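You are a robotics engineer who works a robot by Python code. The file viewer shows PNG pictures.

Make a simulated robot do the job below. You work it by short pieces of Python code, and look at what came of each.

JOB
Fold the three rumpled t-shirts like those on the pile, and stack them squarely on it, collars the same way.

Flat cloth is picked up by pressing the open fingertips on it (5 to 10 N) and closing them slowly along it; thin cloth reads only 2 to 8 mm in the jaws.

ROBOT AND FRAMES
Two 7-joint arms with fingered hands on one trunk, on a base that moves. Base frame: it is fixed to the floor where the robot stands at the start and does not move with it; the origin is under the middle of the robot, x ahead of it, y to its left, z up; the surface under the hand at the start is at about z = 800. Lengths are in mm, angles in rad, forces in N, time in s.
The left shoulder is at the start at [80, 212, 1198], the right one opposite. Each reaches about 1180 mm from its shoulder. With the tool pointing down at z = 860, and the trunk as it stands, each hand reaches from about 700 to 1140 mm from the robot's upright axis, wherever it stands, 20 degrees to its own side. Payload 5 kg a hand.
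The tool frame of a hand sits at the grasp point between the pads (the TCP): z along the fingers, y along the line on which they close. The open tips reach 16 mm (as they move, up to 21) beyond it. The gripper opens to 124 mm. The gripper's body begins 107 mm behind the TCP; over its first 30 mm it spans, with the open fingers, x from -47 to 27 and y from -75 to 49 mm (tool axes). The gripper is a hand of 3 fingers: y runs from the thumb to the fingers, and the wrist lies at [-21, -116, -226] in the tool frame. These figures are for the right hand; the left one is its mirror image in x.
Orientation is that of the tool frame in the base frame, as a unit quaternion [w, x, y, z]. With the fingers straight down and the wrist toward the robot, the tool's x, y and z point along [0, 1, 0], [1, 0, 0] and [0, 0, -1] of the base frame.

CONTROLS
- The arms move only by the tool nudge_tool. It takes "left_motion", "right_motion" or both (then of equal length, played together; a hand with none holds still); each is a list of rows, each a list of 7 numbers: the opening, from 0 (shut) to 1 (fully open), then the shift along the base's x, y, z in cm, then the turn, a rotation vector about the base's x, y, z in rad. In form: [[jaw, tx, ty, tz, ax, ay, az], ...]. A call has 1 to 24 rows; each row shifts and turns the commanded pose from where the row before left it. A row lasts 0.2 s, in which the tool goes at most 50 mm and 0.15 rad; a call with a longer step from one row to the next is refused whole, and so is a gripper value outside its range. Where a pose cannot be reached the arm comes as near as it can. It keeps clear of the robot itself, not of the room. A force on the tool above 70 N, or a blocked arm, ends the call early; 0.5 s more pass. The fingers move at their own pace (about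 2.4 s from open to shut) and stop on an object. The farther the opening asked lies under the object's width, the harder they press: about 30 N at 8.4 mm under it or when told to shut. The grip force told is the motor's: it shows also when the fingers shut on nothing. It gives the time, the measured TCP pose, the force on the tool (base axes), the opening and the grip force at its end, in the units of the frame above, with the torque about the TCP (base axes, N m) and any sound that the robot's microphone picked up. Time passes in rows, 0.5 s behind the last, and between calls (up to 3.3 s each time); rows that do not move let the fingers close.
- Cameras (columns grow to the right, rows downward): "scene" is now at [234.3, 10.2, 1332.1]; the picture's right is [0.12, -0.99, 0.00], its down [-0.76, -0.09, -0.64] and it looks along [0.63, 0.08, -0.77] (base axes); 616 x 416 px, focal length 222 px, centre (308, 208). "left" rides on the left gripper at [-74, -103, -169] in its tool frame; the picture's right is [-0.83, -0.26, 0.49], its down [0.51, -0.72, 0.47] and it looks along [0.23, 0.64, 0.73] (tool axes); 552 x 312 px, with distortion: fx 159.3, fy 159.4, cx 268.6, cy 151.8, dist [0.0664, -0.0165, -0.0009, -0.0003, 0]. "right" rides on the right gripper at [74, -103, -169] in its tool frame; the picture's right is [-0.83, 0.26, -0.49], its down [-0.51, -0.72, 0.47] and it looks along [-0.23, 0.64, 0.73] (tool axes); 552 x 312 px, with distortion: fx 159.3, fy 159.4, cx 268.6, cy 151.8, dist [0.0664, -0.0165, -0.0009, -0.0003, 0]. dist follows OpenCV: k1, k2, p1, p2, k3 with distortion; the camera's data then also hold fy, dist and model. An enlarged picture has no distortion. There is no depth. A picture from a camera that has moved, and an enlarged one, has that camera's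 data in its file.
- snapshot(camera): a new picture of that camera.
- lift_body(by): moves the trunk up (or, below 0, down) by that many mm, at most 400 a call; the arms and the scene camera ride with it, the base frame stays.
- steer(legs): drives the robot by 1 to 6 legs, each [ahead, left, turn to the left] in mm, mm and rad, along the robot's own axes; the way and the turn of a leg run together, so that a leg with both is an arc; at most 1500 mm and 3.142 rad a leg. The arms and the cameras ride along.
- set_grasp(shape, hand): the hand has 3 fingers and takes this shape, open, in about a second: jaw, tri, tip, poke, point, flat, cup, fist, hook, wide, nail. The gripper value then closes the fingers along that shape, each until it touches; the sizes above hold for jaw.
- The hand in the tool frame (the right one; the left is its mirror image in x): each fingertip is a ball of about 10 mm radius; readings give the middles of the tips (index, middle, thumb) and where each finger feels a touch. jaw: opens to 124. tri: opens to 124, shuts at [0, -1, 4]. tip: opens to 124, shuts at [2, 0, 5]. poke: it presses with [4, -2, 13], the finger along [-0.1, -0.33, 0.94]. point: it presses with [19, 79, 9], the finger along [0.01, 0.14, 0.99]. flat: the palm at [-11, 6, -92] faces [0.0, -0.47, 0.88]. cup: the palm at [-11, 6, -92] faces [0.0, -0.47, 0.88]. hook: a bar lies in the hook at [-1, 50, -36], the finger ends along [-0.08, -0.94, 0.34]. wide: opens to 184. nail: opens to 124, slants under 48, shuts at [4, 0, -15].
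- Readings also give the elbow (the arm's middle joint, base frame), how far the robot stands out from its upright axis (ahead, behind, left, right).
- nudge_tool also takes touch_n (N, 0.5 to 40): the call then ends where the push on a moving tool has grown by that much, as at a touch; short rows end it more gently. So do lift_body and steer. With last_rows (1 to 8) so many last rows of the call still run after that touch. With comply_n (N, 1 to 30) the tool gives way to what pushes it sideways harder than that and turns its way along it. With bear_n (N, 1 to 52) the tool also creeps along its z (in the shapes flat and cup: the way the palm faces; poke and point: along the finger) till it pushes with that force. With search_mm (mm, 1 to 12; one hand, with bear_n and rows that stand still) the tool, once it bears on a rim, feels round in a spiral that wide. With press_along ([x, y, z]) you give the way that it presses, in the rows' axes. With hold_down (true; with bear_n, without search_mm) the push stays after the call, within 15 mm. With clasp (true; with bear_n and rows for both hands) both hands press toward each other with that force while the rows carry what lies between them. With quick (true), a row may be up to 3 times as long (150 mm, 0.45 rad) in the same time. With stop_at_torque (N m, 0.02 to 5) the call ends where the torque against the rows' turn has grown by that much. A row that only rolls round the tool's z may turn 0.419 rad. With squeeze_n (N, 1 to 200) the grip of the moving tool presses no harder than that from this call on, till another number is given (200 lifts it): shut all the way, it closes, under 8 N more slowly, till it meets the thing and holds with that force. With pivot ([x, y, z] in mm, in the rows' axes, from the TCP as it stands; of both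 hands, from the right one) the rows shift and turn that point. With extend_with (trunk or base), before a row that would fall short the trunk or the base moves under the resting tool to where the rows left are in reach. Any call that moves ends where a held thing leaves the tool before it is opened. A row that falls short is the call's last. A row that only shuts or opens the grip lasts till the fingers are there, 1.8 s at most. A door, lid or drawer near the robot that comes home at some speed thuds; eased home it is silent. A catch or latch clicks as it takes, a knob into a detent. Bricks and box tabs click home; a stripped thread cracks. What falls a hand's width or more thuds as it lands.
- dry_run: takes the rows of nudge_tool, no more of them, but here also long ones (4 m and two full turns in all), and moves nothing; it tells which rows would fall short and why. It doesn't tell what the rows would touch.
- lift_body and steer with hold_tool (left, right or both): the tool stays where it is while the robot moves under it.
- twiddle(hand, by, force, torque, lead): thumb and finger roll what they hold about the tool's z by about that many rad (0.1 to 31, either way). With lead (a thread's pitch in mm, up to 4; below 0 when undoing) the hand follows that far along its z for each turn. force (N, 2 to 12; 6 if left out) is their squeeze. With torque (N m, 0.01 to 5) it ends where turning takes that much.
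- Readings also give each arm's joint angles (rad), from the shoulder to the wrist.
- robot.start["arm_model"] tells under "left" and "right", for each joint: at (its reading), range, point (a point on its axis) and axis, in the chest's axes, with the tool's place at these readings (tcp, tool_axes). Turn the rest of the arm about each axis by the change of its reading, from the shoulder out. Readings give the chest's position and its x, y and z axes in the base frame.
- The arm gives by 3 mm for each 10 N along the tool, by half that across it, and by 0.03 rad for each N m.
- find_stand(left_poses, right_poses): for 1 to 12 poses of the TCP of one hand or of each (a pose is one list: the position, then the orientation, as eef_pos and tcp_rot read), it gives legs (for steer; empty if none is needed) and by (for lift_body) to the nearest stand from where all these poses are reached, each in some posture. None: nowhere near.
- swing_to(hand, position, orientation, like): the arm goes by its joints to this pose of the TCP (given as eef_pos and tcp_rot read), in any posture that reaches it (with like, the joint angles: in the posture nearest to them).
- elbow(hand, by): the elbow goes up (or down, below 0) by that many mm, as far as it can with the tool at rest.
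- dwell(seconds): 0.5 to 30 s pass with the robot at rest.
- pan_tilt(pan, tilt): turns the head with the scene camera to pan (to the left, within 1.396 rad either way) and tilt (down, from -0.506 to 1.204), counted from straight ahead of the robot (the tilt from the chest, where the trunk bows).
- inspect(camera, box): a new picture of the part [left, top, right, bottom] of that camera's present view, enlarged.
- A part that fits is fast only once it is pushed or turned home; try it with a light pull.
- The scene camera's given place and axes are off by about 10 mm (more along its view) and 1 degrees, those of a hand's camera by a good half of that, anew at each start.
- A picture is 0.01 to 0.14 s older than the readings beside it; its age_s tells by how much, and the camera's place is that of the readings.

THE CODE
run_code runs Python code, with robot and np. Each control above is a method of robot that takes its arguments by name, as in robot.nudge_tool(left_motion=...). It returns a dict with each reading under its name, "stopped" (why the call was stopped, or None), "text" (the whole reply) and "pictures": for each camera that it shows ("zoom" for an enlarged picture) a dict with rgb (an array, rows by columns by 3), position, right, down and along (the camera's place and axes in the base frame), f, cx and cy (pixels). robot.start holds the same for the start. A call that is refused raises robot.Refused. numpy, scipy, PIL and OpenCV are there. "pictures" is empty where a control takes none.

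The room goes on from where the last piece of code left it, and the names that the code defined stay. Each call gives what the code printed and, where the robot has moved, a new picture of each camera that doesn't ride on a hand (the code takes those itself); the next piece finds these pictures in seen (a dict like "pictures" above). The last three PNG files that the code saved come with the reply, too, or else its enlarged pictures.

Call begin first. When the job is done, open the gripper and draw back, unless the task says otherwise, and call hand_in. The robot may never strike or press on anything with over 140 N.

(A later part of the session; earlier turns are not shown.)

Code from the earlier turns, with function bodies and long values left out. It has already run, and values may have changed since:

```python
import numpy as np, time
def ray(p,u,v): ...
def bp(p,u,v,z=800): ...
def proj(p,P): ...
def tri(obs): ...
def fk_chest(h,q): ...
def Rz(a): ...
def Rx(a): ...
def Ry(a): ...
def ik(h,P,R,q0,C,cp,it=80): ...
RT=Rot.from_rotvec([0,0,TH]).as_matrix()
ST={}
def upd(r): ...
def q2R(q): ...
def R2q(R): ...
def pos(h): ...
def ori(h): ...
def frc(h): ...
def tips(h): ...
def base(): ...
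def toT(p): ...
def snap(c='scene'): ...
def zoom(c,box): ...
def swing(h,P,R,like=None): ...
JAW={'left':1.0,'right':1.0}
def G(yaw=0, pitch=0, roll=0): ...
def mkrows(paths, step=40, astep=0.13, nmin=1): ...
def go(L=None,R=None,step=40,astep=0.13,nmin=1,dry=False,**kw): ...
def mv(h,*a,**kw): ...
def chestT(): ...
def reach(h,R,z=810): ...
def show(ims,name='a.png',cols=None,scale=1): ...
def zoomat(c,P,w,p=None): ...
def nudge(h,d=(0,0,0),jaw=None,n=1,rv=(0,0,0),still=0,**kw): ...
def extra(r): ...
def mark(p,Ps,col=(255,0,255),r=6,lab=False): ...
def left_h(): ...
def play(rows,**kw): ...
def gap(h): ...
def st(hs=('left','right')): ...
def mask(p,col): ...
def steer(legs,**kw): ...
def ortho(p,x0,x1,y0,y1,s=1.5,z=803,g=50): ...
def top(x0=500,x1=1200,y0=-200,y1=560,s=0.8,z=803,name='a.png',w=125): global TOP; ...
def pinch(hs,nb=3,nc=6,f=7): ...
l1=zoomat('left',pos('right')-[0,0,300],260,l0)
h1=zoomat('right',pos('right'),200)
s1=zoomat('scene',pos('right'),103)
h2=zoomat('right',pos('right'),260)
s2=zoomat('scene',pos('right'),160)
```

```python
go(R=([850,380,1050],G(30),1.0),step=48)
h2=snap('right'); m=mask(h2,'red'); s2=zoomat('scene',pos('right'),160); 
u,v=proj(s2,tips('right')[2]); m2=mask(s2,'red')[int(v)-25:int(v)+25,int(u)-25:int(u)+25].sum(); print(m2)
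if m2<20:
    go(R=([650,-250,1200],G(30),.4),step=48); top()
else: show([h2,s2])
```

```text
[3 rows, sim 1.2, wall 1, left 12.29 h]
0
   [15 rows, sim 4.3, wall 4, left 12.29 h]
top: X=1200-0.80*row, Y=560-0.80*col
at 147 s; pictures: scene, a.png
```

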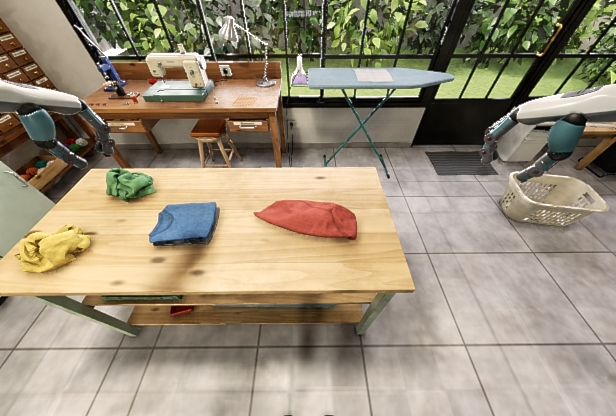

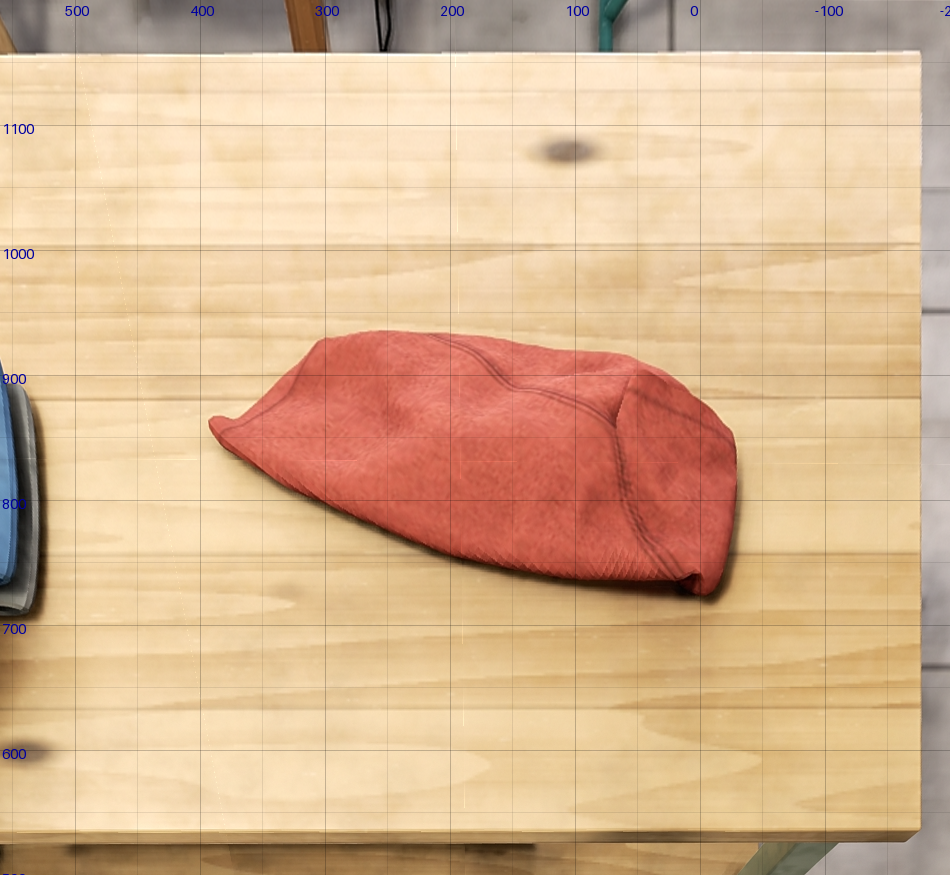

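```python
CAM={'right':(np.array([74,-103,-169.]),np.array([-0.23,0.64,0.73])),'left':(np.array([-74,-103,-169.]),np.array([0.23,0.64,0.73]))}
go(R=([760,-160,900],G(50,25),.2),L=([1000,430,950],G(-50,0),.2),step=48); st()
a=zoomat('right',[820,30,815],230); b=zoomat('left',[880,200,815],300)
go(R=([1020,-110,950],G(40,0),.2),L=([650,330,900],G(-30,20),.2),step=48); st()
c=zoomat('right',[870,60,815],260); d=zoomat('left',[790,130,815],260)
show([a,b,c,d],cols=2,scale=1.3)
```

```text
[10 rows, sim 3.1, wall 4, left 12.28 h]
L [1001.6  432.8  951.8] yaw -50 z [-0.0, 0.0, -1.0] F [-0.1  0.6  0.2] w 26.6 gap 24.9 g 0.0 elbz 1161.6 q [1.2, 0.6, -0.8, 1.0, 1.4, -1.1, -0.7]
R [ 761.8 -161.7  898.3] yaw 50 z [0.27, 0.32, -0.91] F [ 0.  -0.5  0.9] w 21.6 gap 23.6 g 0.0 elbz 1131.7 q [0.5, 1.1, -0.5, 1.7, 1.9, -0.6, -1.0]
   [8 rows, sim 2.9, wall 3, left 12.28 h]
L [648.  327.7 899.5] yaw -30 z [0.3, -0.17, -0.94] F [-0.4 -0.7 -0.7] w 26.6 gap 24.9 g 0.1 elbz 1067.8 q [0.3, 1.0, -0.6, 2.3, 0.4, -0.7, 0.5]
R [1018.4 -108.9  950.9] yaw 40 z [-0.01, -0.0, -1.0] F [ 0.4 -0.2 -1.4] w 21.7 gap 25.0 g 0.1 elbz 1168.6 q [1.3, 0.6, -0.9, 1.0, 1.3, -1.0, -0.5]
at 153 s; pictures: scene, a.png
```

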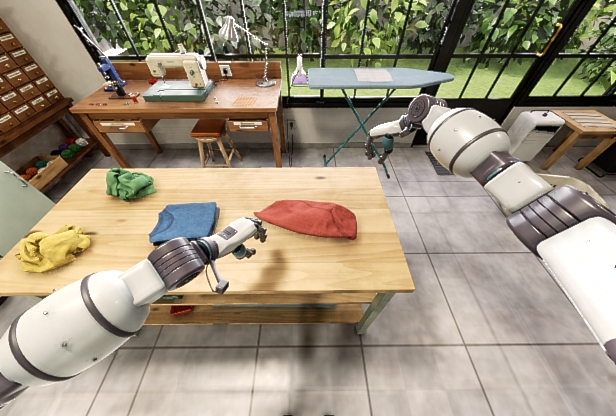

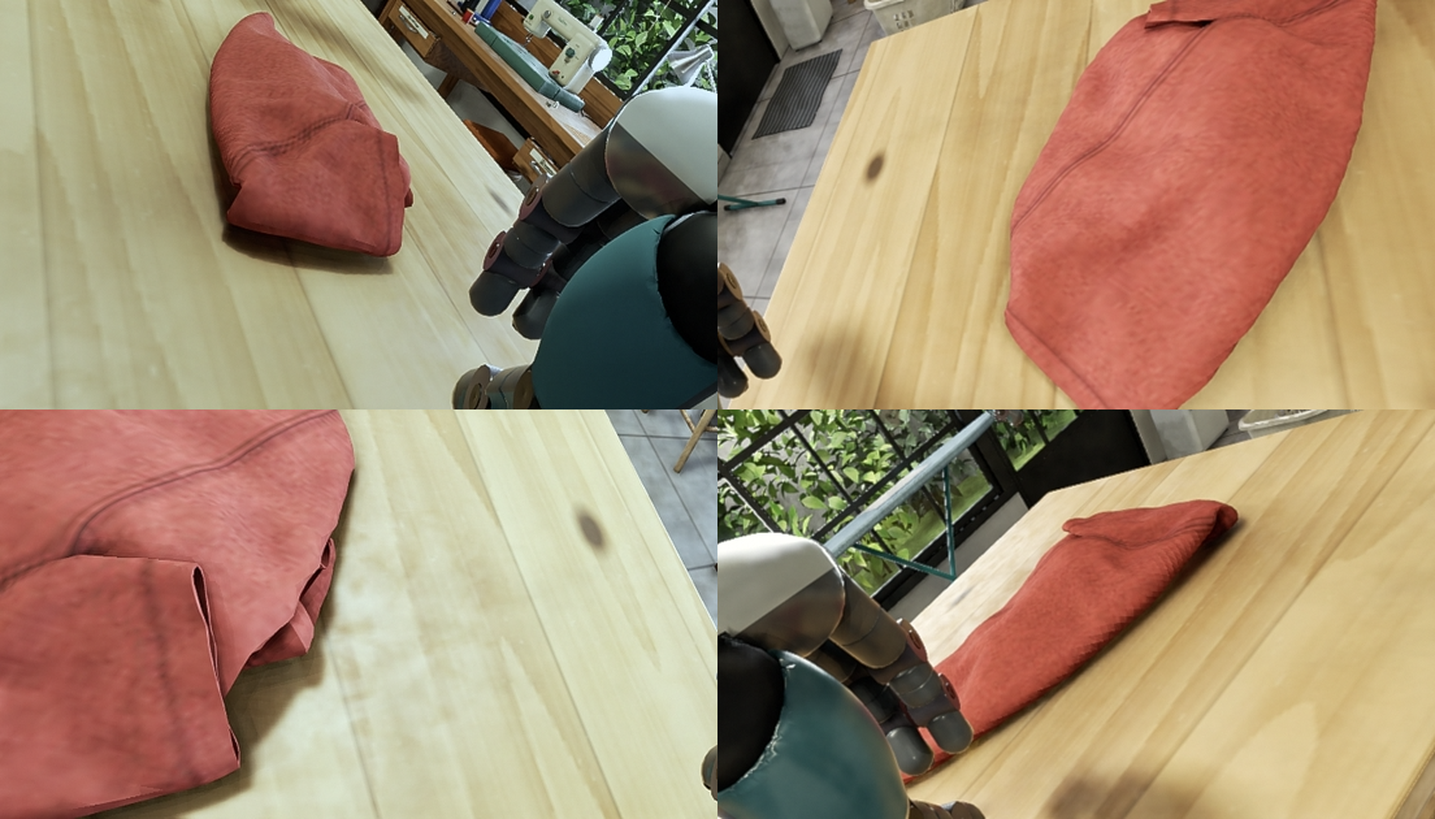

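```python
print(tri([(a,230/1.3,217/1.3),(d,(1233-718)/1.3,(512-410)/1.3)]), tri([(a,398/1.3,253/1.3),(c,238/1.3,(763-410)/1.3)]), tri([(a,395/1.3,137/1.3),(c,198/1.3,(566-410)/1.3)]))
def pinch(hs,nb=3,nc=6,f=7,sq=15):
    hs=[hs] if isinstance(hs,str) else hs
    rows={h:[[JAW[h],0,0,0,0,0,0]]*nb+[[0.0,0,0,0,0,0,0]]*nc for h in hs}
    r=play(rows,bear_n=f,squeeze_n=sq); st(hs)
    for h in hs: print('  tips',h,ST[h+'_fingertips'])
    return r
go(R=([800,-18,920],G(75),.35),L=([720,520,1150],G(-30),.35),step=48); st(['right'])
z1=zoomat('right',pos('right')-[0,0,60],230); z2=zoomat('scene',pos('right')-[0,0,60],130); show([mark(z1,[[800,-18,820]]),mark(z2,[[800,-18,820]])])
```

```text
(array([725.3,  -0.9, 815.6]), [1.4, 1.4]) (array([841.2, -16.5, 812.7]), [1.5, 1.5]) (array([850.3,  63.4, 863.3]), [0.3, 0.3])
   [7 rows, sim 2.5, wall 3, left 12.27 h]
R [799.  -18.6 919.7] yaw 75 z [0.0, 0.0, -1.0] F [-0.6 -0.5 -0.6] w 39.2 gap 42.5 g 0.1 elbz 1128.4 q [1.0, 0.8, -0.9, 1.6, 1.5, -1.2, -0.8]
at 155 s; pictures: scene, a.png
```

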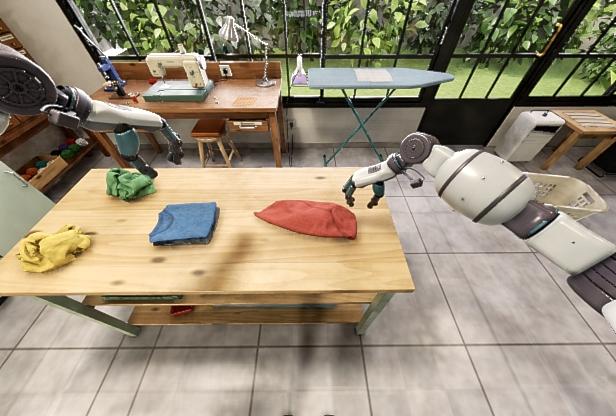

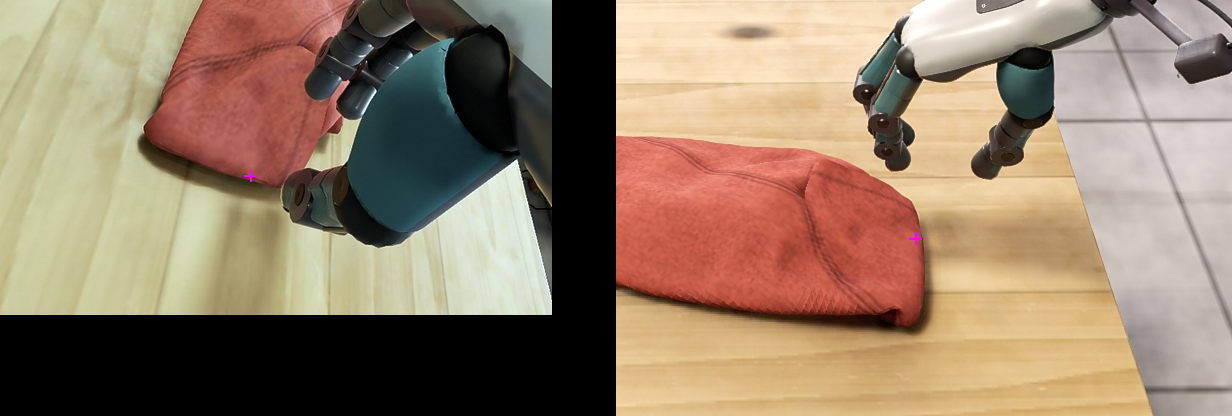

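```python
go(R=([800,-8,822],G(75),.35),step=35)
pinch('right')
go(R=[([800,0,900],G(75),0)],step=40)
z1=zoomat('scene',pos('right'),130)
go(R=[([780,100,1400],G(30),0)],step=48); st(['right'])
p=snap(); s1=zoomat('scene',pos('right')-[0,0,130],200,p); s2=zoomat('scene',pos('right')-[0,0,400],180,p)
l0=snap('left'); show([z1,s1,l0,s2],cols=2)
```

```text
[3 rows, sim 1.0, wall 7, left 12.26 h]
   [9 rows, sim 2.9, wall 45, left 12.25 h]
R [802.3  -6.8 819.4] yaw 75 z [0.01, -0.0, -1.0] F [-0.2  2.7  8.1] w 0.0 gap -5.4 g 15.2 elbz 1092.7 q [1.0, 0.7, -1.0, 1.5, 1.5, -1.0, -0.9]
  tips right [[8.7, 9.0, 5.5], [-16.9, 5.4, 5.7], [0.1, -9.2, 4.7]]
   [3 rows, sim 1.2, wall 15, left 12.24 h]
   [11 rows, sim 2.9, wall 31, left 12.23 h]
R [ 783.1   99.2 1399.4] yaw 30 z [0.0, 0.0, -1.0] F [ 0.4 -0.2 -1. ] w 0.0 gap -7.7 g 14.7 elbz 1346.0 q [1.7, 0.6, -0.8, 1.8, 1.3, -1.7, 0.6]
at 163 s; pictures: scene, a.png
```

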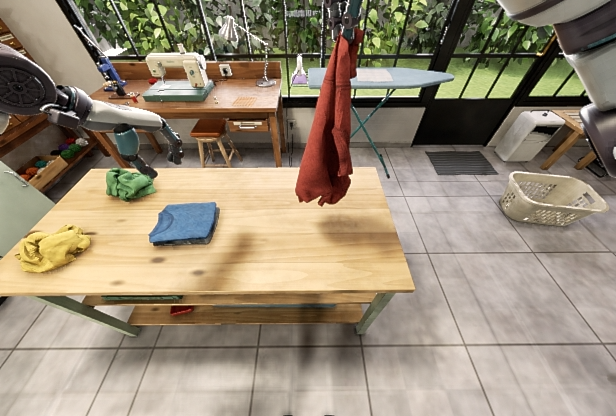

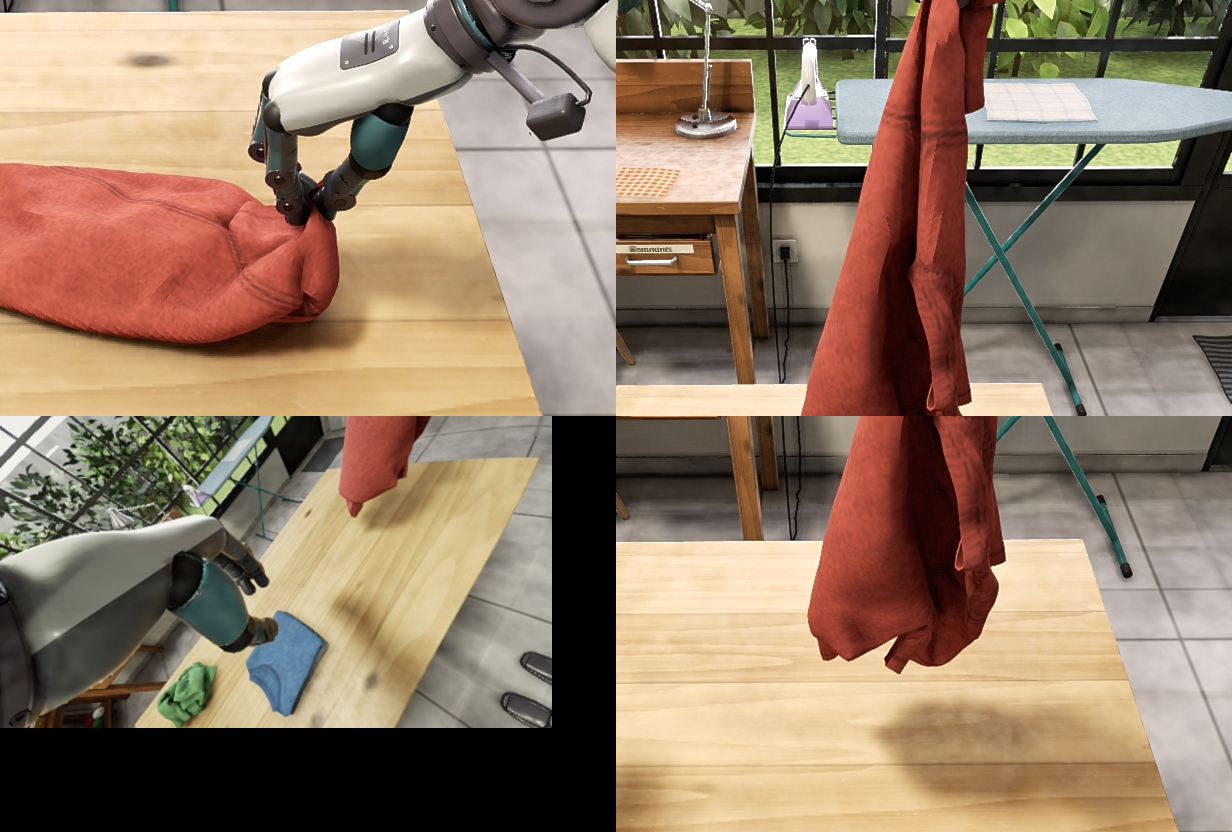

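```python
go(L=([760,420,1180],G(-55,35),.35),step=48); st(['left'])
l1=zoomat('left',pos('right')-[0,0,260],300); p=snap(); s1=zoomat('scene',pos('right')-[0,0,260],260,p)
go(R=([780,100,1400],G(-50),0),astep=.145); st(['right'])
l2=zoomat('left',pos('right')-[0,0,260],300); p=snap(); s2=zoomat('scene',pos('right')-[0,0,260],260,p)
show([l1,s1,l2,s2],cols=2)
```

```text
[6 rows, sim 5.1, wall 79, left 12.21 h]
L [ 760.4  419.7 1180.4] yaw -55 z [0.33, -0.47, -0.82] F [-0.5 -0.   1. ] w 43.7 gap 43.7 g 0.1 elbz 1160.8 q [0.6, 1.1, -0.3, 2.0, 1.8, -0.8, -0.6]
   [10 rows, sim 2.7, wall 29, left 12.20 h]
R [ 776.2  100.4 1400.8] yaw -50 z [-0.0, 0.0, -1.0] F [0.2 0.1 0. ] w 0.0 gap -7.7 g 15.0 elbz 1555.0 q [2.2, 0.5, -1.6, 1.7, 1.4, -2.0, 2.0]
at 171 s; pictures: scene, a.png
```

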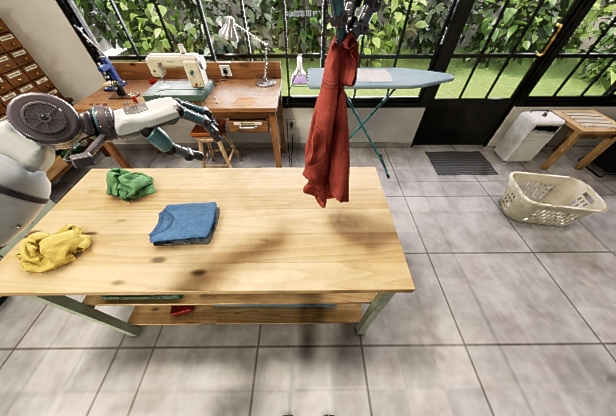

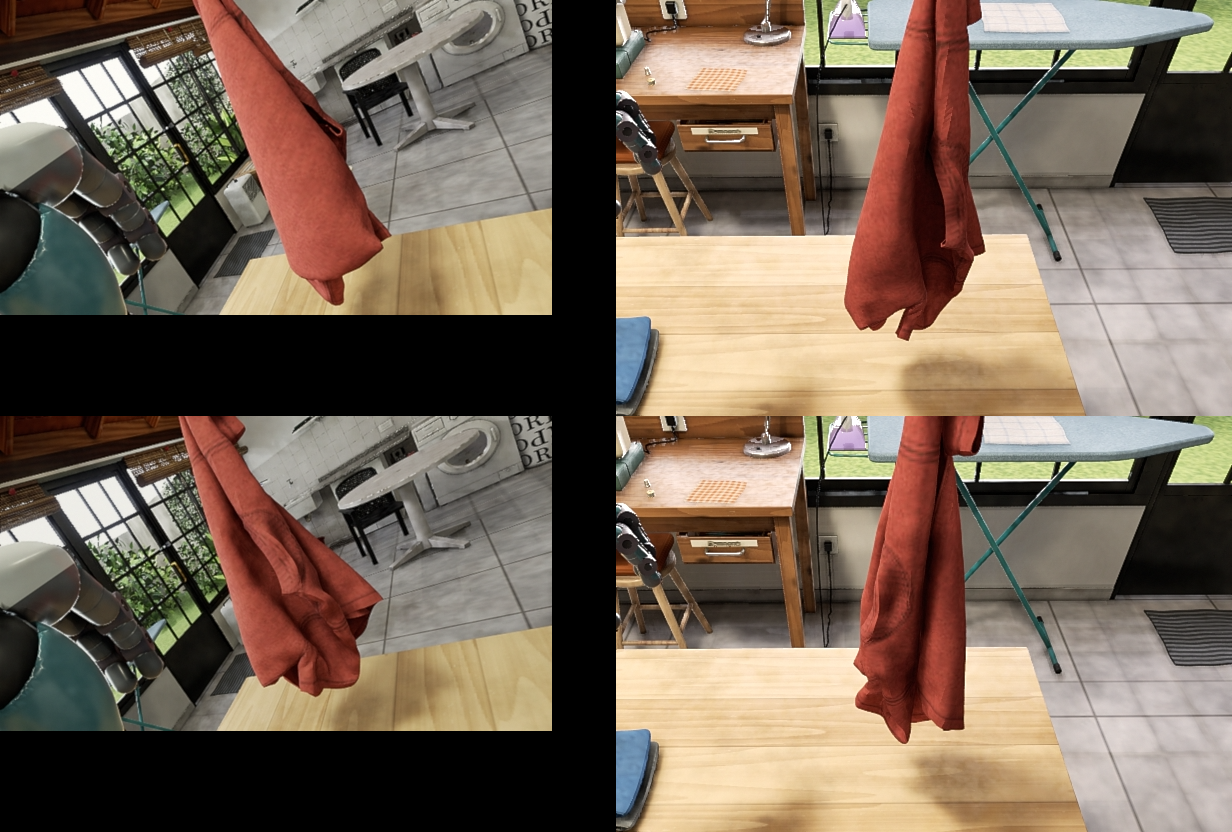

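```python
print(tri([(s2,963-616,312),(l2,381,182)]),tri([(s2,905-616,326),(l2,317,279)]))
def qrows(hs,seq):
    return {h:[[JAW[h]]+[float(a) for a in RT@np.array(d,float)/10]+[0,0,0] for d in seq] for h in hs}
go(R=([700,170,1340],G(-25),0),L=([650,650,1200],G(-30),.35),step=48)
play(qrows(['right'],[(0,0,-100),(0,0,0),(0,0,100),(0,0,0),(0,0,-100),(0,0,0),(0,0,100),(0,0,0)]),quick=True); st(['right'])
p=snap(); s3=zoomat('scene',pos('right')-[0,0,260],280,p); show([s3,snap('left')],'b.png')
```

```text
(array([ 700.1,   50.3, 1037.8]), [3.3, 3.3]) (array([816. , 105.5, 908. ]), [14.5, 14.5])
   [6 rows, sim 4.8, wall 34, left 12.17 h]
   [8 rows, sim 2.1, wall 15, left 12.17 h]
R [ 700.3  171.5 1336.1] yaw -25 z [-0.0, -0.0, -1.0] F [-0.3  0.8 -2.5] w 0.0 gap -7.7 g 14.8 elbz 1591.8 q [2.4, 0.5, -1.7, 2.0, 1.5, -1.7, 1.9]
at 178 s; pictures: scene, b.png
```

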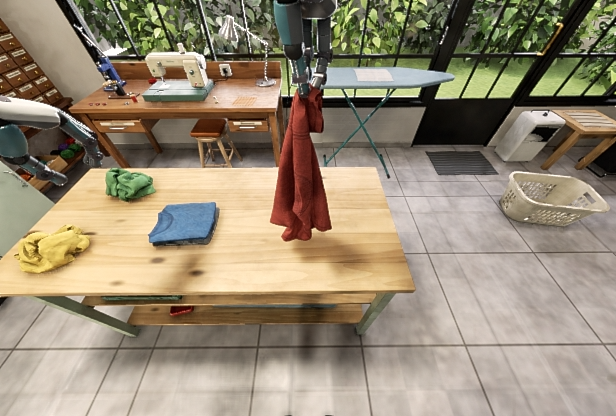

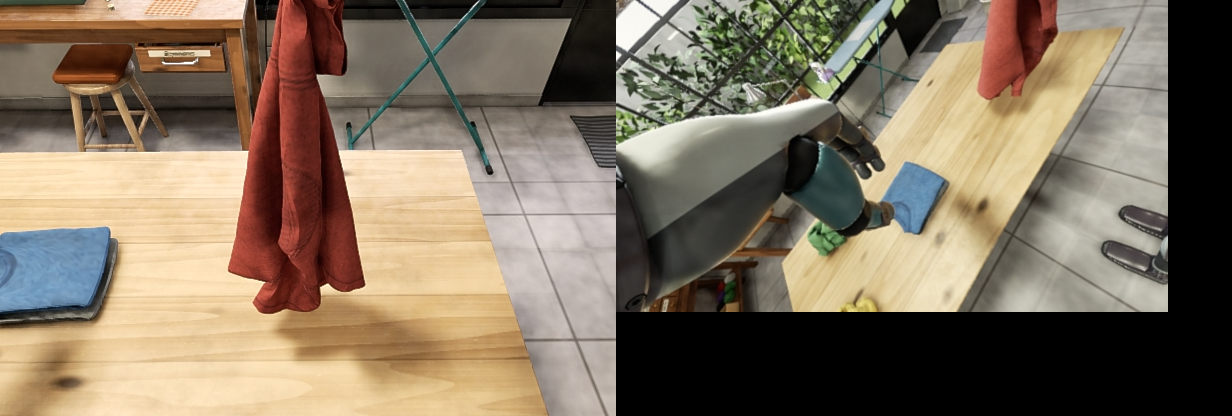

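```python
def stuck(h,col):
    # is cloth of this colour right at the fingertips, seen from the head?
    q=zoomat('scene',pos(h),130); m=mask(q,col); n=0
    for t in tips(h):
        u,v=[int(a) for a in proj(q,t)]; n+=m[max(v-18,0):v+18,max(u-18,0):u+18].sum()
    return n,q
go(R=[([640,150,1290],G(-15),0),([690,150,1190],G(-10),0),([860,130,990],G(0),0),([1040,110,850],G(0),0)]+[(None,None,1.0)]*7+[([1030,110,1000],G(0),1.0)],step=48); st(['right'])
go(R=([950,-100,1080],G(10),1.0),step=48)
n,q=stuck('right','red'); print(n)
if n<30:
    go(R=([650,-250,1200],G(30),.4),step=48); top()
else: show([q,snap('right')])
```

```text
[14 rows, sim 5.9, wall 49, left 12.15 h]
   [13 rows, sim 4.4, wall 24, left 12.15 h]
R [1030.9  107.6 1005.2] yaw -0 z [0.01, 0.0, -1.0] F [-0.9  0.1  0.8] w 122.9 gap 123.0 g 0.0 elbz 1370.1 q [1.8, 0.4, -2.0, 1.2, 1.1, -0.8, 1.1]
   [5 rows, sim 1.9, wall 2, left 12.14 h]
0
   [8 rows, sim 2.8, wall 4, left 12.14 h]
top: X=1200-0.80*row, Y=560-0.80*col
at 193 s; pictures: scene, a.png
```

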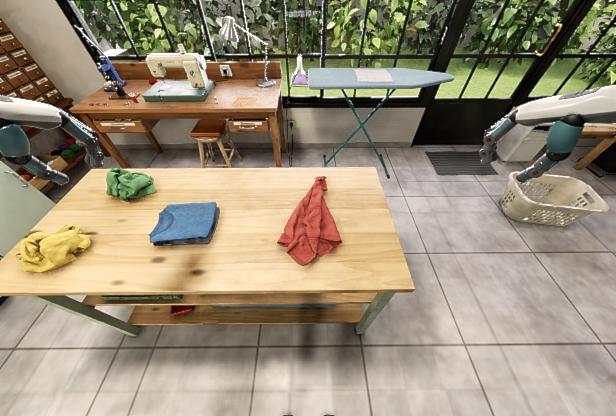

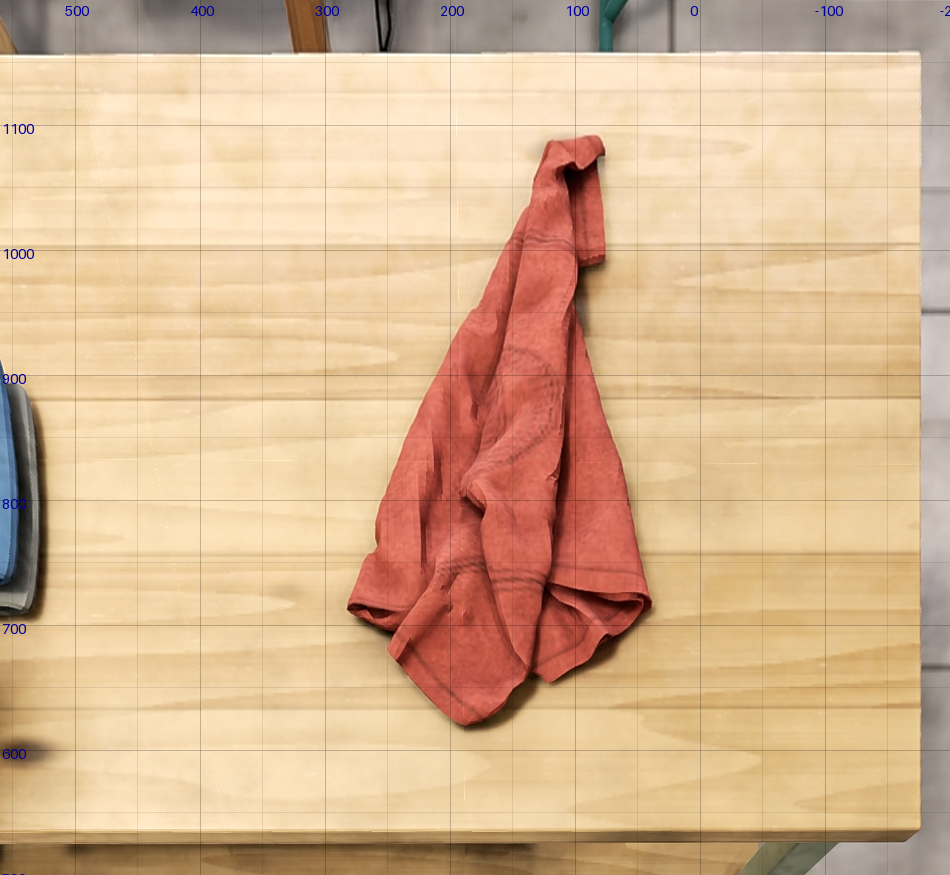

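```python
print('basket',bp(p,505,215,0),bp(p,540,236,0),'ironing feet',bp(p,388,178,0),bp(p,326,167,0))
def W(a,l,z):
    b=base(); return np.array([b[0],b[1],0])+Rz(b[2])@np.array([a,l,z],float)
def GW(yaw=0,pitch=0,roll=0): return Rz(base()[2])@G(yaw,pitch,roll)
def drive(*wps):
    for x,y,hd in wps:
        b=base(); d=Rz(-b[2])@np.array([x-b[0],y-b[1],0]); t=np.radians(hd-b[2]); legs=[]
        if np.hypot(d[0],d[1])>3: legs.append([d[0],d[1],0])
        if abs(t)>0.005: legs.append([0,0,t])
        if legs:
            r=steer(legs)
            if r['stopped']: print('STOP',r['stopped']); return False
    return True
QN=[1.0,1.2,-0.55,2.0,1.3,-1.3,0.3]
def park(hs=('left','right'),j=.4):
    kw={}
    for h in hs:
        sg=1 if h=='left' else -1
        kw['L' if h=='left' else 'R']=(W(540,430*sg,1200),GW(-30*sg),j)
    go(step=48,**kw)
park(); st()
drive((116,-620,90),(865,-620,90),(865,-530,90))
top()
```

```text
basket [ 1499.1 -1568.7     0. ] [ 1277.  -1722.4     0. ] ironing feet [1996.  -660.6    0. ] [2179.1  -36.2    0. ]
   [2 rows, sim 1.5, wall 2, left 12.13 h]
L [ 658.5  601.5 1201.5] yaw -30 z [-0.0, 0.0, -1.0] F [-0.3 -0.1  0.1] w 50.0 gap 49.8 g 0.0 elbz 1479.2 q [0.4, 1.8, -0.2, 2.1, 1.8, -0.8, -0.1]
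R [ 657.  -258.4 1199.9] yaw 30 z [0.0, -0.0, -1.0] F [-0.4 -0.3 -0.5] w 50.4 gap 51.0 g 0.2 elbz 1358.7 q [2.2, 1.6, -1.8, 2.1, 1.6, -1.1, -0.0]
   [steer sim 11.3 wall 12] [ 115.7 -617.4   91.1]
   [steer sim 7.6 wall 10] [ 861.  -619.1   90.2]
   [steer sim 1.7 wall 2] [ 862.5 -534.2   89.9]
top: X=1200-0.80*row, Y=560-0.80*col
at 215 s; pictures: scene, a.png
```

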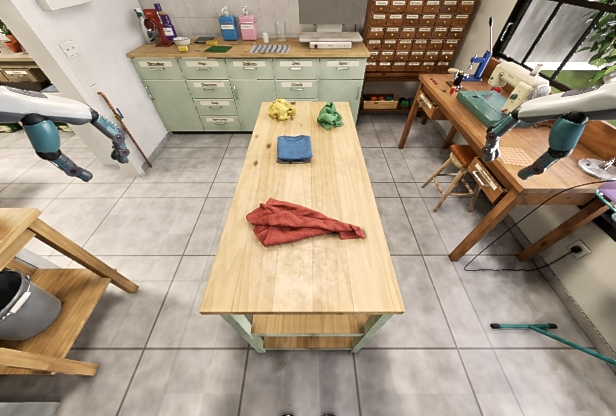

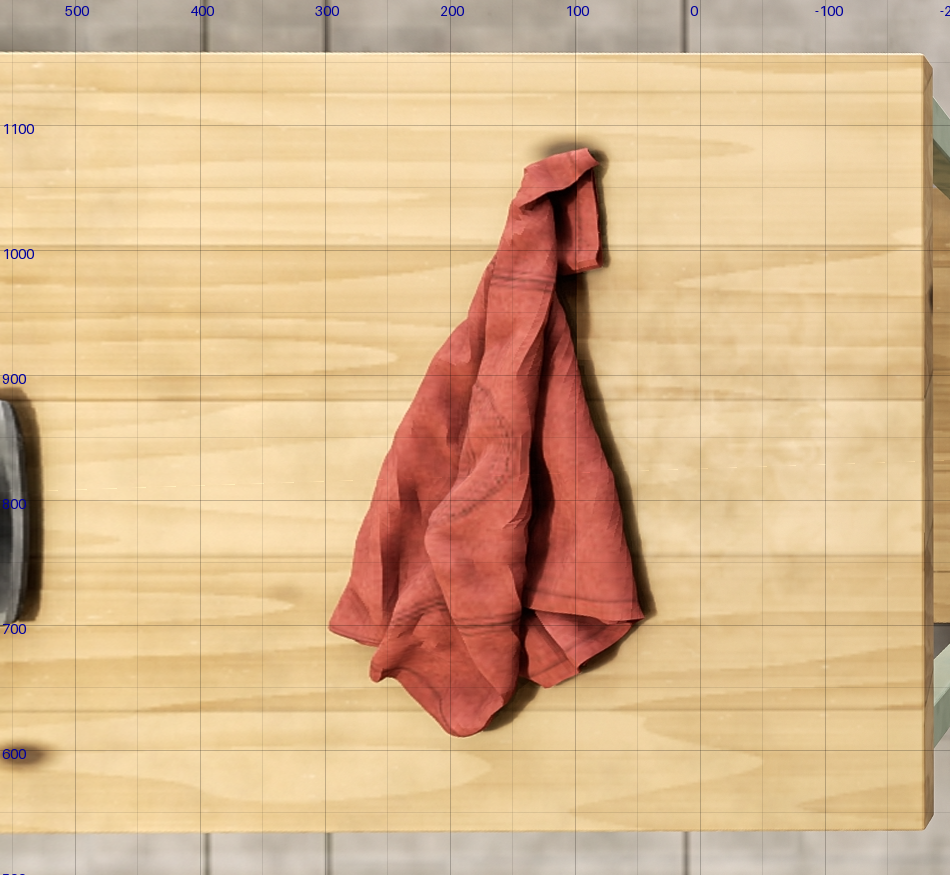

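```python
p=TOP[0]; print('bench legs',bp(p,135,291,0),bp(p,92,372,0),'top corner',bp(p,38,209,600),'iron foot',bp(p,492,327,0))
go(L=(W(650,230,1050),GW(-25),.35),R=(W(620,-200,1050),GW(15),.4),step=48); st()
for h in ('left','right'):
    if ST[h+'_elbow'][2]>1300:
        r=upd(robot.elbow(hand=h,by=-150)); extra(r)
go(L=([660,212,900],GW(-25),.35),R=([1035,122,900],GW(10),.4),step=48); st()
z1=zoomat('left',pos('left')-[0,0,60],230); z2=zoomat('right',pos('right')-[0,0,60],230); show([mark(z1,[[660,212,825]]),mark(z2,[[1035,122,820]])])
```

```text
bench legs [-314.1  188.6    0. ] [-320.9 -257.1    0. ] top corner [-602.6  407.3  600. ] iron foot [1997.8  -32.4    0. ]
   [6 rows, sim 2.8, wall 3, left 12.11 h]
L [ 632.8  115.8 1048.5] yaw 65 z [-0.0, 0.0, -1.0] F [ 0.4 -0.4 -0.1] w 42.7 gap 44.7 g 0.1 elbz 1531.9 q [-0.7, 2.3, 0.5, 2.0, 1.1, -0.4, 1.0]
R [1063.9   84.8 1051.3] yaw 105 z [-0.0, 0.0, -1.0] F [-0.4 -0.2  0.9] w 50.4 gap 51.0 g 0.1 elbz 1383.4 q [1.9, 1.1, -1.9, 2.2, 0.9, -0.9, 1.1]
   [4 rows, sim 1.9, wall 2, left 12.11 h]
L [659.9 209.9 899.9] yaw 65 z [-0.0, 0.0, -1.0] F [ 0.4 -0.8 -0.8] w 42.8 gap 44.7 g 0.0 elbz 1405.7 q [-1.2, 2.4, 0.8, 1.7, 0.9, -0.4, 1.1]
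R [1036.4  121.4  901.6] yaw 100 z [-0.0, 0.0, -1.0] F [ 0.1 -0.3  0.1] w 50.4 gap 51.0 g 0.0 elbz 1155.3 q [1.1, 0.9, -1.2, 2.0, 0.6, -1.1, 0.9]
at 224 s; pictures: scene, a.png
```

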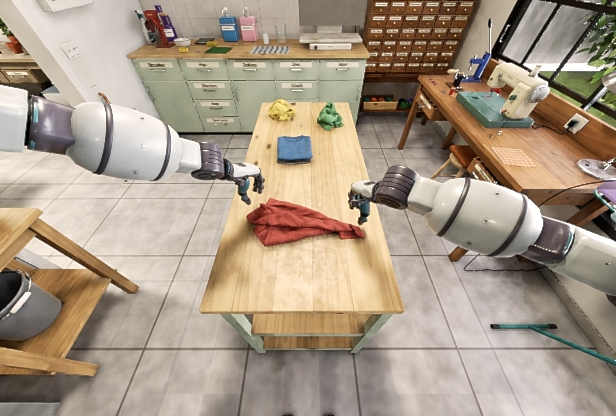

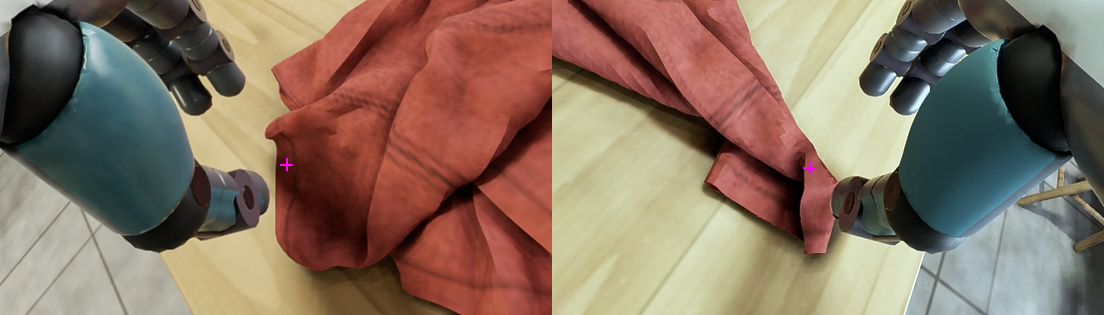

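```python
def goodq(h,P,R):
    C,cp=chestT(); q,e,pts=ik(h,P,R,[1.1,0.8,-0.7,1.9,0.9,-1.5,0.6],C,cp,100); return q,e,pts[3]
def reset(h,P=None,R=None):
    P=pos(h) if P is None else np.array(P,float); R=ori(h) if R is None else R
    q,e,el=goodq(h,P,R)
    try: swing(h,P,R,like=q)
    except robot.Refused as ex: print('refused',ex)
go(L=([640,200,1080],GW(-25),.35),step=48)
reset('left'); st(['left'])
go(L=([662,212,880],GW(-25),.35),step=48); st(['left'])
if ST['left_elbow'][2]<1250:
    go(L=([662,212,824],GW(-25),.35),R=([1035,122,824],GW(10),.4),step=35)
    pinch(['left','right'])
    go(L=[([662,212,900],GW(-25),0),([670,260,1300],GW(-15,15),0)],R=[([1035,122,900],GW(10),0),([1055,260,1300],GW(15,15),0)],step=48); st()
    p=snap(); show([zoomat('scene',[865,260,1100],260,p),snap('left')])
```

```text
[4 rows, sim 2.1, wall 3, left 12.10 h]
L [ 642.2  198.6 1082.4] yaw 65 z [0.01, -0.01, -1.0] F [ 0.  -0.9 -0.3] w 42.8 gap 44.7 g 0.0 elbz 1149.5 q [1.1, 0.8, -0.7, 1.8, 1.0, -1.3, 0.3]
   [5 rows, sim 1.5, wall 3, left 12.10 h]
L [659.6 213.5 880.6] yaw 65 z [-0.0, -0.0, -1.0] F [-0.3 -0.2  1. ] w 42.8 gap 44.7 g 0.0 elbz 1079.2 q [0.9, 0.7, -0.8, 1.6, 0.8, -1.1, 0.2]
   [3 rows, sim 1.8, wall 17, left 12.10 h]
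   [9 rows, sim 3.1, wall 31, left 12.09 h]
L [664.  210.1 815.9] yaw 65 z [-0.0, 0.0, -1.0] F [ 0.6 -1.9  5.3] w 0.0 gap -4.7 g 14.3 elbz 1052.8 q [0.8, 0.7, -0.8, 1.6, 0.8, -1.0, 0.2]
R [1033.6  120.4  817.4] yaw 100 z [0.0, 0.0, -1.0] F [ 0.6 -0.2  6.3] w 0.1 gap -1.3 g 14.6 elbz 1121.3 q [1.0, 0.8, -1.2, 1.9, 0.5, -1.0, 1.0]
  tips left [[-9.1, 4.0, 5.7], [16.2, 3.1, 3.6], [0.5, -12.2, 3.7]]
  tips right [[8.3, 6.3, 5.6], [-16.2, 4.1, 5.4], [-1.0, -14.6, 4.1]]
   [11 rows, sim 3.5, wall 39, left 12.08 h]
L [ 669.2  260.6 1298.3] yaw 75 z [0.06, 0.25, -0.97] F [-0.3  0.2 -0.6] w 0.0 gap -4.7 g 14.5 elbz 1217.6 q [1.3, 0.7, -0.6, 1.8, 0.8, -1.5, 0.4]
R [1054.9  259.1 1297.6] yaw 105 z [-0.06, 0.25, -0.97] F [-0.1  0.4 -1.2] w 0.1 gap -3.2 g 15.3 elbz 1298.1 q [1.5, 0.8, -1.0, 1.8, 1.0, -1.3, 0.6]
at 244 s; pictures: scene, a.png
```

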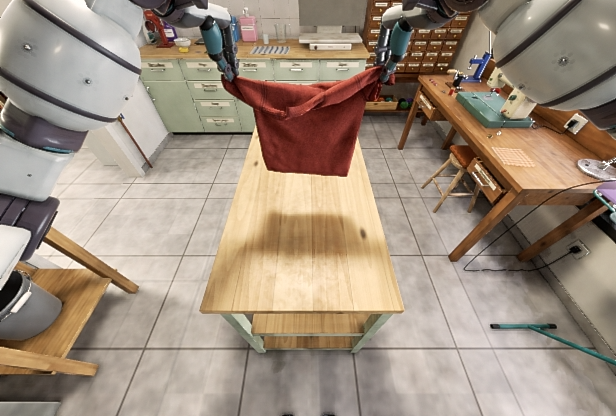

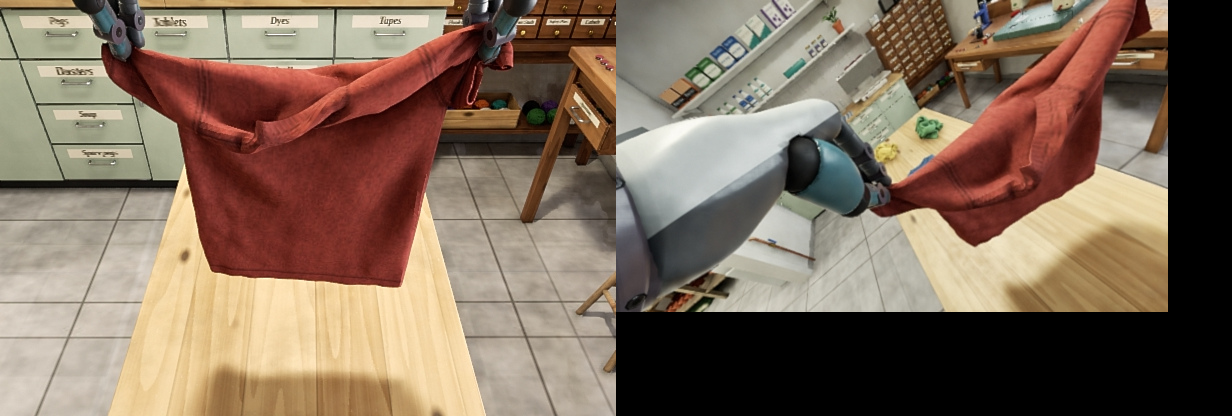

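```python
p=snap(); c1=zoom('scene',[250,70,353,140]); r0=snap('right'); c2=zoomat('right',[850,230,1260],160,r0); c3=zoomat('left',[830,230,1260],160)
show([c1,r0,c2,c3],cols=2,scale=1.2)
print(bp(p,268,170,900),bp(p,347,176,900))
```

```text
[692.3 369.9 900. ] [1028.6  330.5  900. ]
at 245 s; pictures: a.png
```

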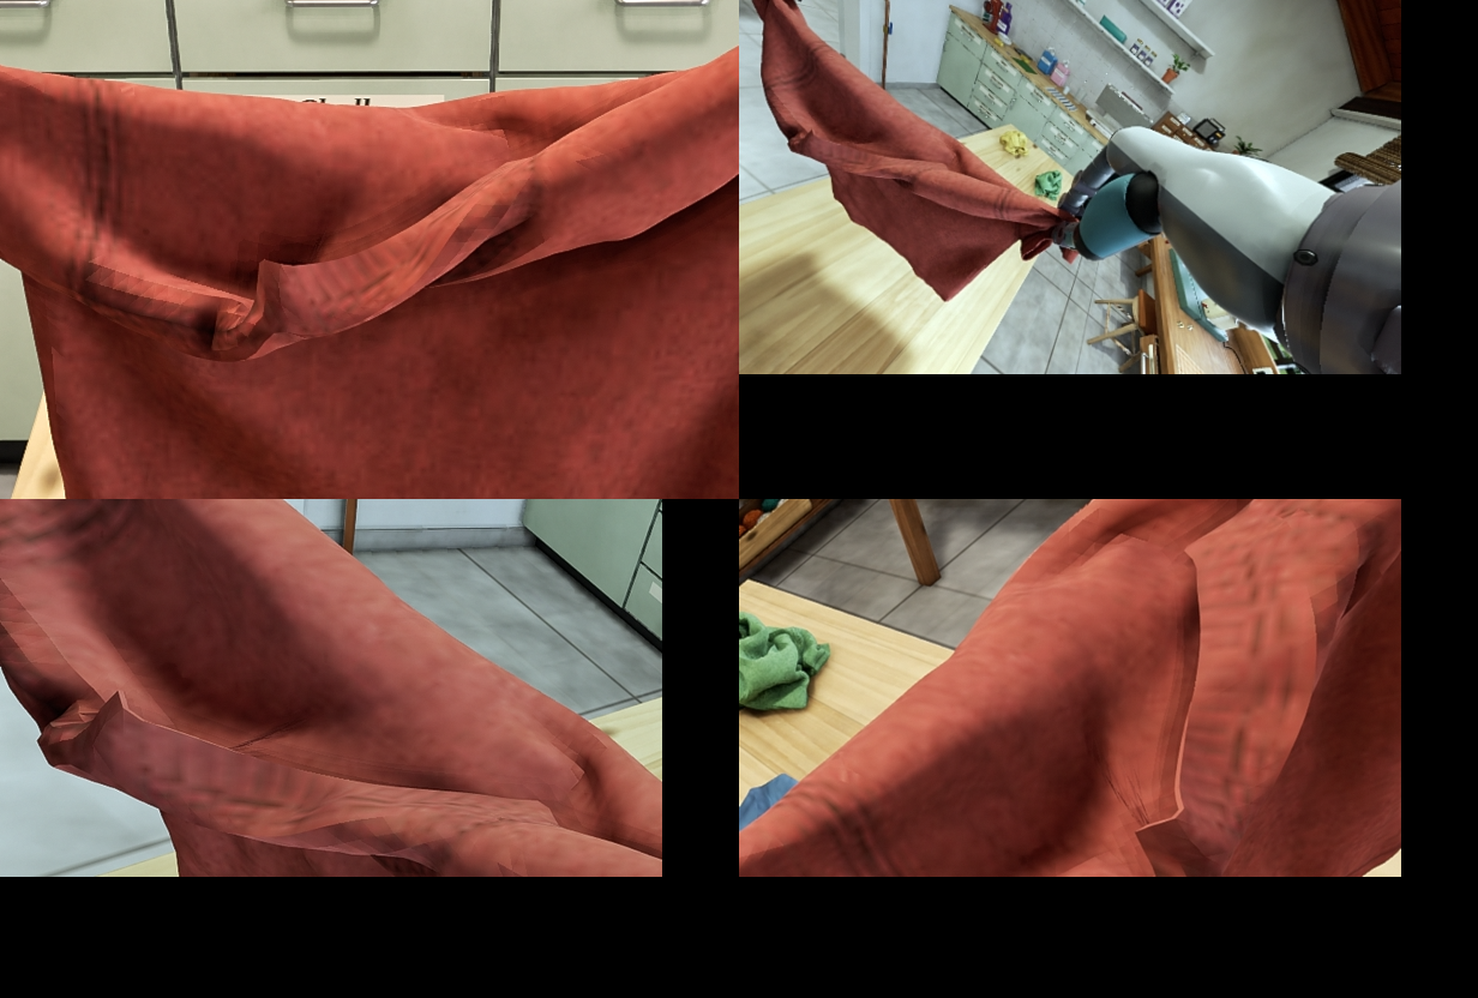

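```python
def two(wl,xl,xr,yl=-20,yr=20,j=0):
    # waypoints (Y,z[,jaw]) for both hands at fixed X
    L=[([xl,w[0],w[1]],GW(yl),w[2] if len(w)>2 else j) for w in wl]; R=[([xr,w[0],w[1]],GW(yr),w[2] if len(w)>2 else j) for w in wl]
    return L,R
def release(hs,n=7,up=130,j=1.0):
    kw={}
    for h in hs: kw['L' if h=='left' else 'R']=[(None,None,j)]*n+[(pos(h)+[0,0,up],None,j)]
    go(step=48,**kw)
def check(hs,col):
    ok=True
    for h in hs:
        q=snap(h); m=mask(q,col); 
        n,z_=stuck(h,col); print(h,'cloth at tips',n); ok&=n<30
    return ok
L,R=two([(0,1170),(0,1110),(80,1010),(200,900),(360,840)],665,1060)
go(L=L,R=R,step=45); st()
release(['left','right'])
go(L=([480,300,1080],GW(-20),1.),R=([1250,300,1080],GW(20),1.),step=48)
if check(['left','right'],'red'): park(); top()
```

```text
[20 rows, sim 6.8, wall 51, left 12.04 h]
L [665.  360.7 838.8] yaw 70 z [-0.0, 0.0, -1.0] F [-0.   0.1  0. ] w 0.0 gap -4.7 g 14.7 elbz 1081.8 q [1.1, 0.4, -0.8, 1.1, 0.8, -0.9, 0.0]
R [1060.5  360.7  836.9] yaw 110 z [0.0, -0.01, -1.0] F [-1.  -0.4 -0.1] w 0.1 gap -3.2 g 14.9 elbz 1148.3 q [1.2, 0.5, -1.2, 1.1, 1.0, -0.8, 0.2]
   [10 rows, sim 8.2, wall 19, left 12.04 h]
   [5 rows, sim 2.3, wall 2, left 12.04 h]
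left cloth at tips 0
right cloth at tips 0
   [7 rows, sim 2.7, wall 5, left 12.03 h]
top: X=1200-0.80*row, Y=560-0.80*col
at 264 s; pictures: scene, a.png
```

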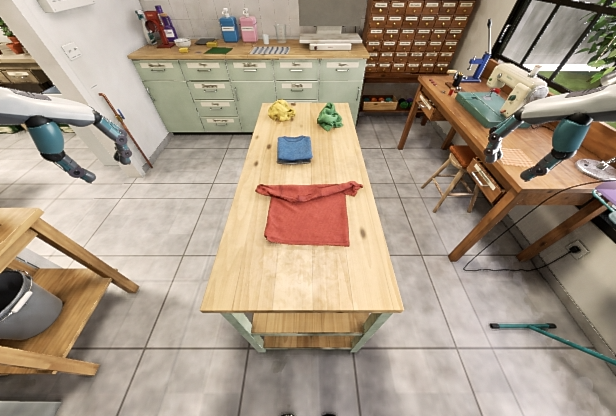

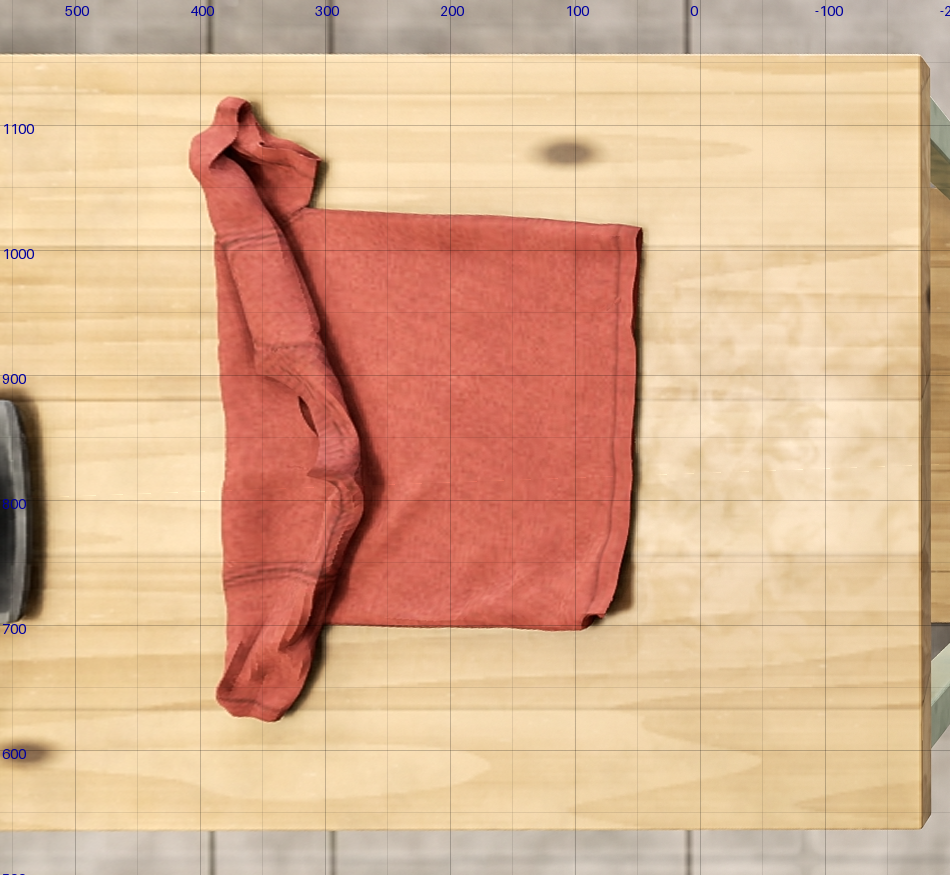

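```python
def ready(PL,RL,PR,RR,j=.25,z=960):
    # hover in a good posture over the pinch points
    kw={}
    if PL is not None: kw['L']=([PL[0],PL[1],1050],RL,j)
    if PR is not None: kw['R']=([PR[0],PR[1],1050],RR,j)
    go(step=48,**kw)
    for h,P in(('left',PL),('right',PR)):
        if P is None: continue
        q,e,el=goodq(h,pos(h),ori(h))
        if e<5e-3 and np.abs(q-np.array(ST[h+'_joint angles'])).max()>0.45: reset(h)
def down(PL,PR,z=824):
    kw={}
    if PL is not None: kw['L']=[([PL[0],PL[1],z+50],None,None)]
    if PR is not None: kw['R']=[([PR[0],PR[1],z+50],None,None)]
    go(step=48,**kw)
    for k in kw: kw[k]=[(np.r_[kw[k][0][0][:2],z],None,None)]
    go(step=28,**kw)
PL,PR=(718,108),(1004,86)
ready(PL,GW(-12),PR,GW(12)); down(PL,PR); pinch(['left','right'])
go(L=[([718,112,880],GW(-12),0)],R=[([1004,100,880],GW(12),0)],step=40)
z1=snap(); 
go(L=[([716,200,1100],GW(-12,5),0),([714,260,1330],GW(-12,15),0)],R=[([1006,200,1100],GW(12,5),0),([1008,260,1330],GW(12,15),0)],step=48); st()
p=snap(); show([z1,zoomat('scene',[865,260,1080],240,p)])
```

```text
[8 rows, sim 2.9, wall 4, left 12.02 h]
   [4 rows, sim 1.9, wall 2, left 12.02 h]
   [2 rows, sim 1.0, wall 4, left 12.02 h]
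   [9 rows, sim 2.5, wall 22, left 12.02 h]
L [718.8 106.8 818.3] yaw 78 z [-0.0, 0.0, -1.0] F [ 1.8 -0.1  5.5] w 0.4 gap -2.2 g 15.1 elbz 1039.4 q [0.7, 0.7, -0.9, 1.9, 0.4, -1.1, 0.7]
R [1003.8   85.5  816.7] yaw 102 z [-0.01, -0.0, -1.0] F [-0.5  0.1  5.6] w 0.7 gap -4.4 g 14.5 elbz 1118.3 q [1.0, 0.8, -1.3, 1.9, 0.4, -1.0, 1.0]
  tips left [[-8.4, 2.4, 4.7], [16.7, 5.5, 5.2], [0.7, -15.4, 4.1]]
  tips right [[7.7, 3.4, 3.8], [-15.9, 0.6, 3.0], [0.2, -15.0, 3.2]]
   [2 rows, sim 0.9, wall 11, left 12.01 h]
   [11 rows, sim 3.4, wall 38, left 12.00 h]
L [ 715.7  256.3 1330.6] yaw 78 z [0.06, 0.25, -0.97] F [ 0.  -0.4 -0.8] w 0.4 gap -2.7 g 14.9 elbz 1229.7 q [1.4, 0.6, -0.6, 1.8, 0.8, -1.6, 0.5]
R [1006.7  261.7 1329.7] yaw 102 z [-0.05, 0.26, -0.96] F [ 0.6 -0.2 -0.4] w 0.0 gap -8.0 g 15.4 elbz 1316.8 q [1.6, 0.7, -1.0, 1.8, 0.9, -1.4, 0.7]
at 276 s; pictures: scene, a.png
```

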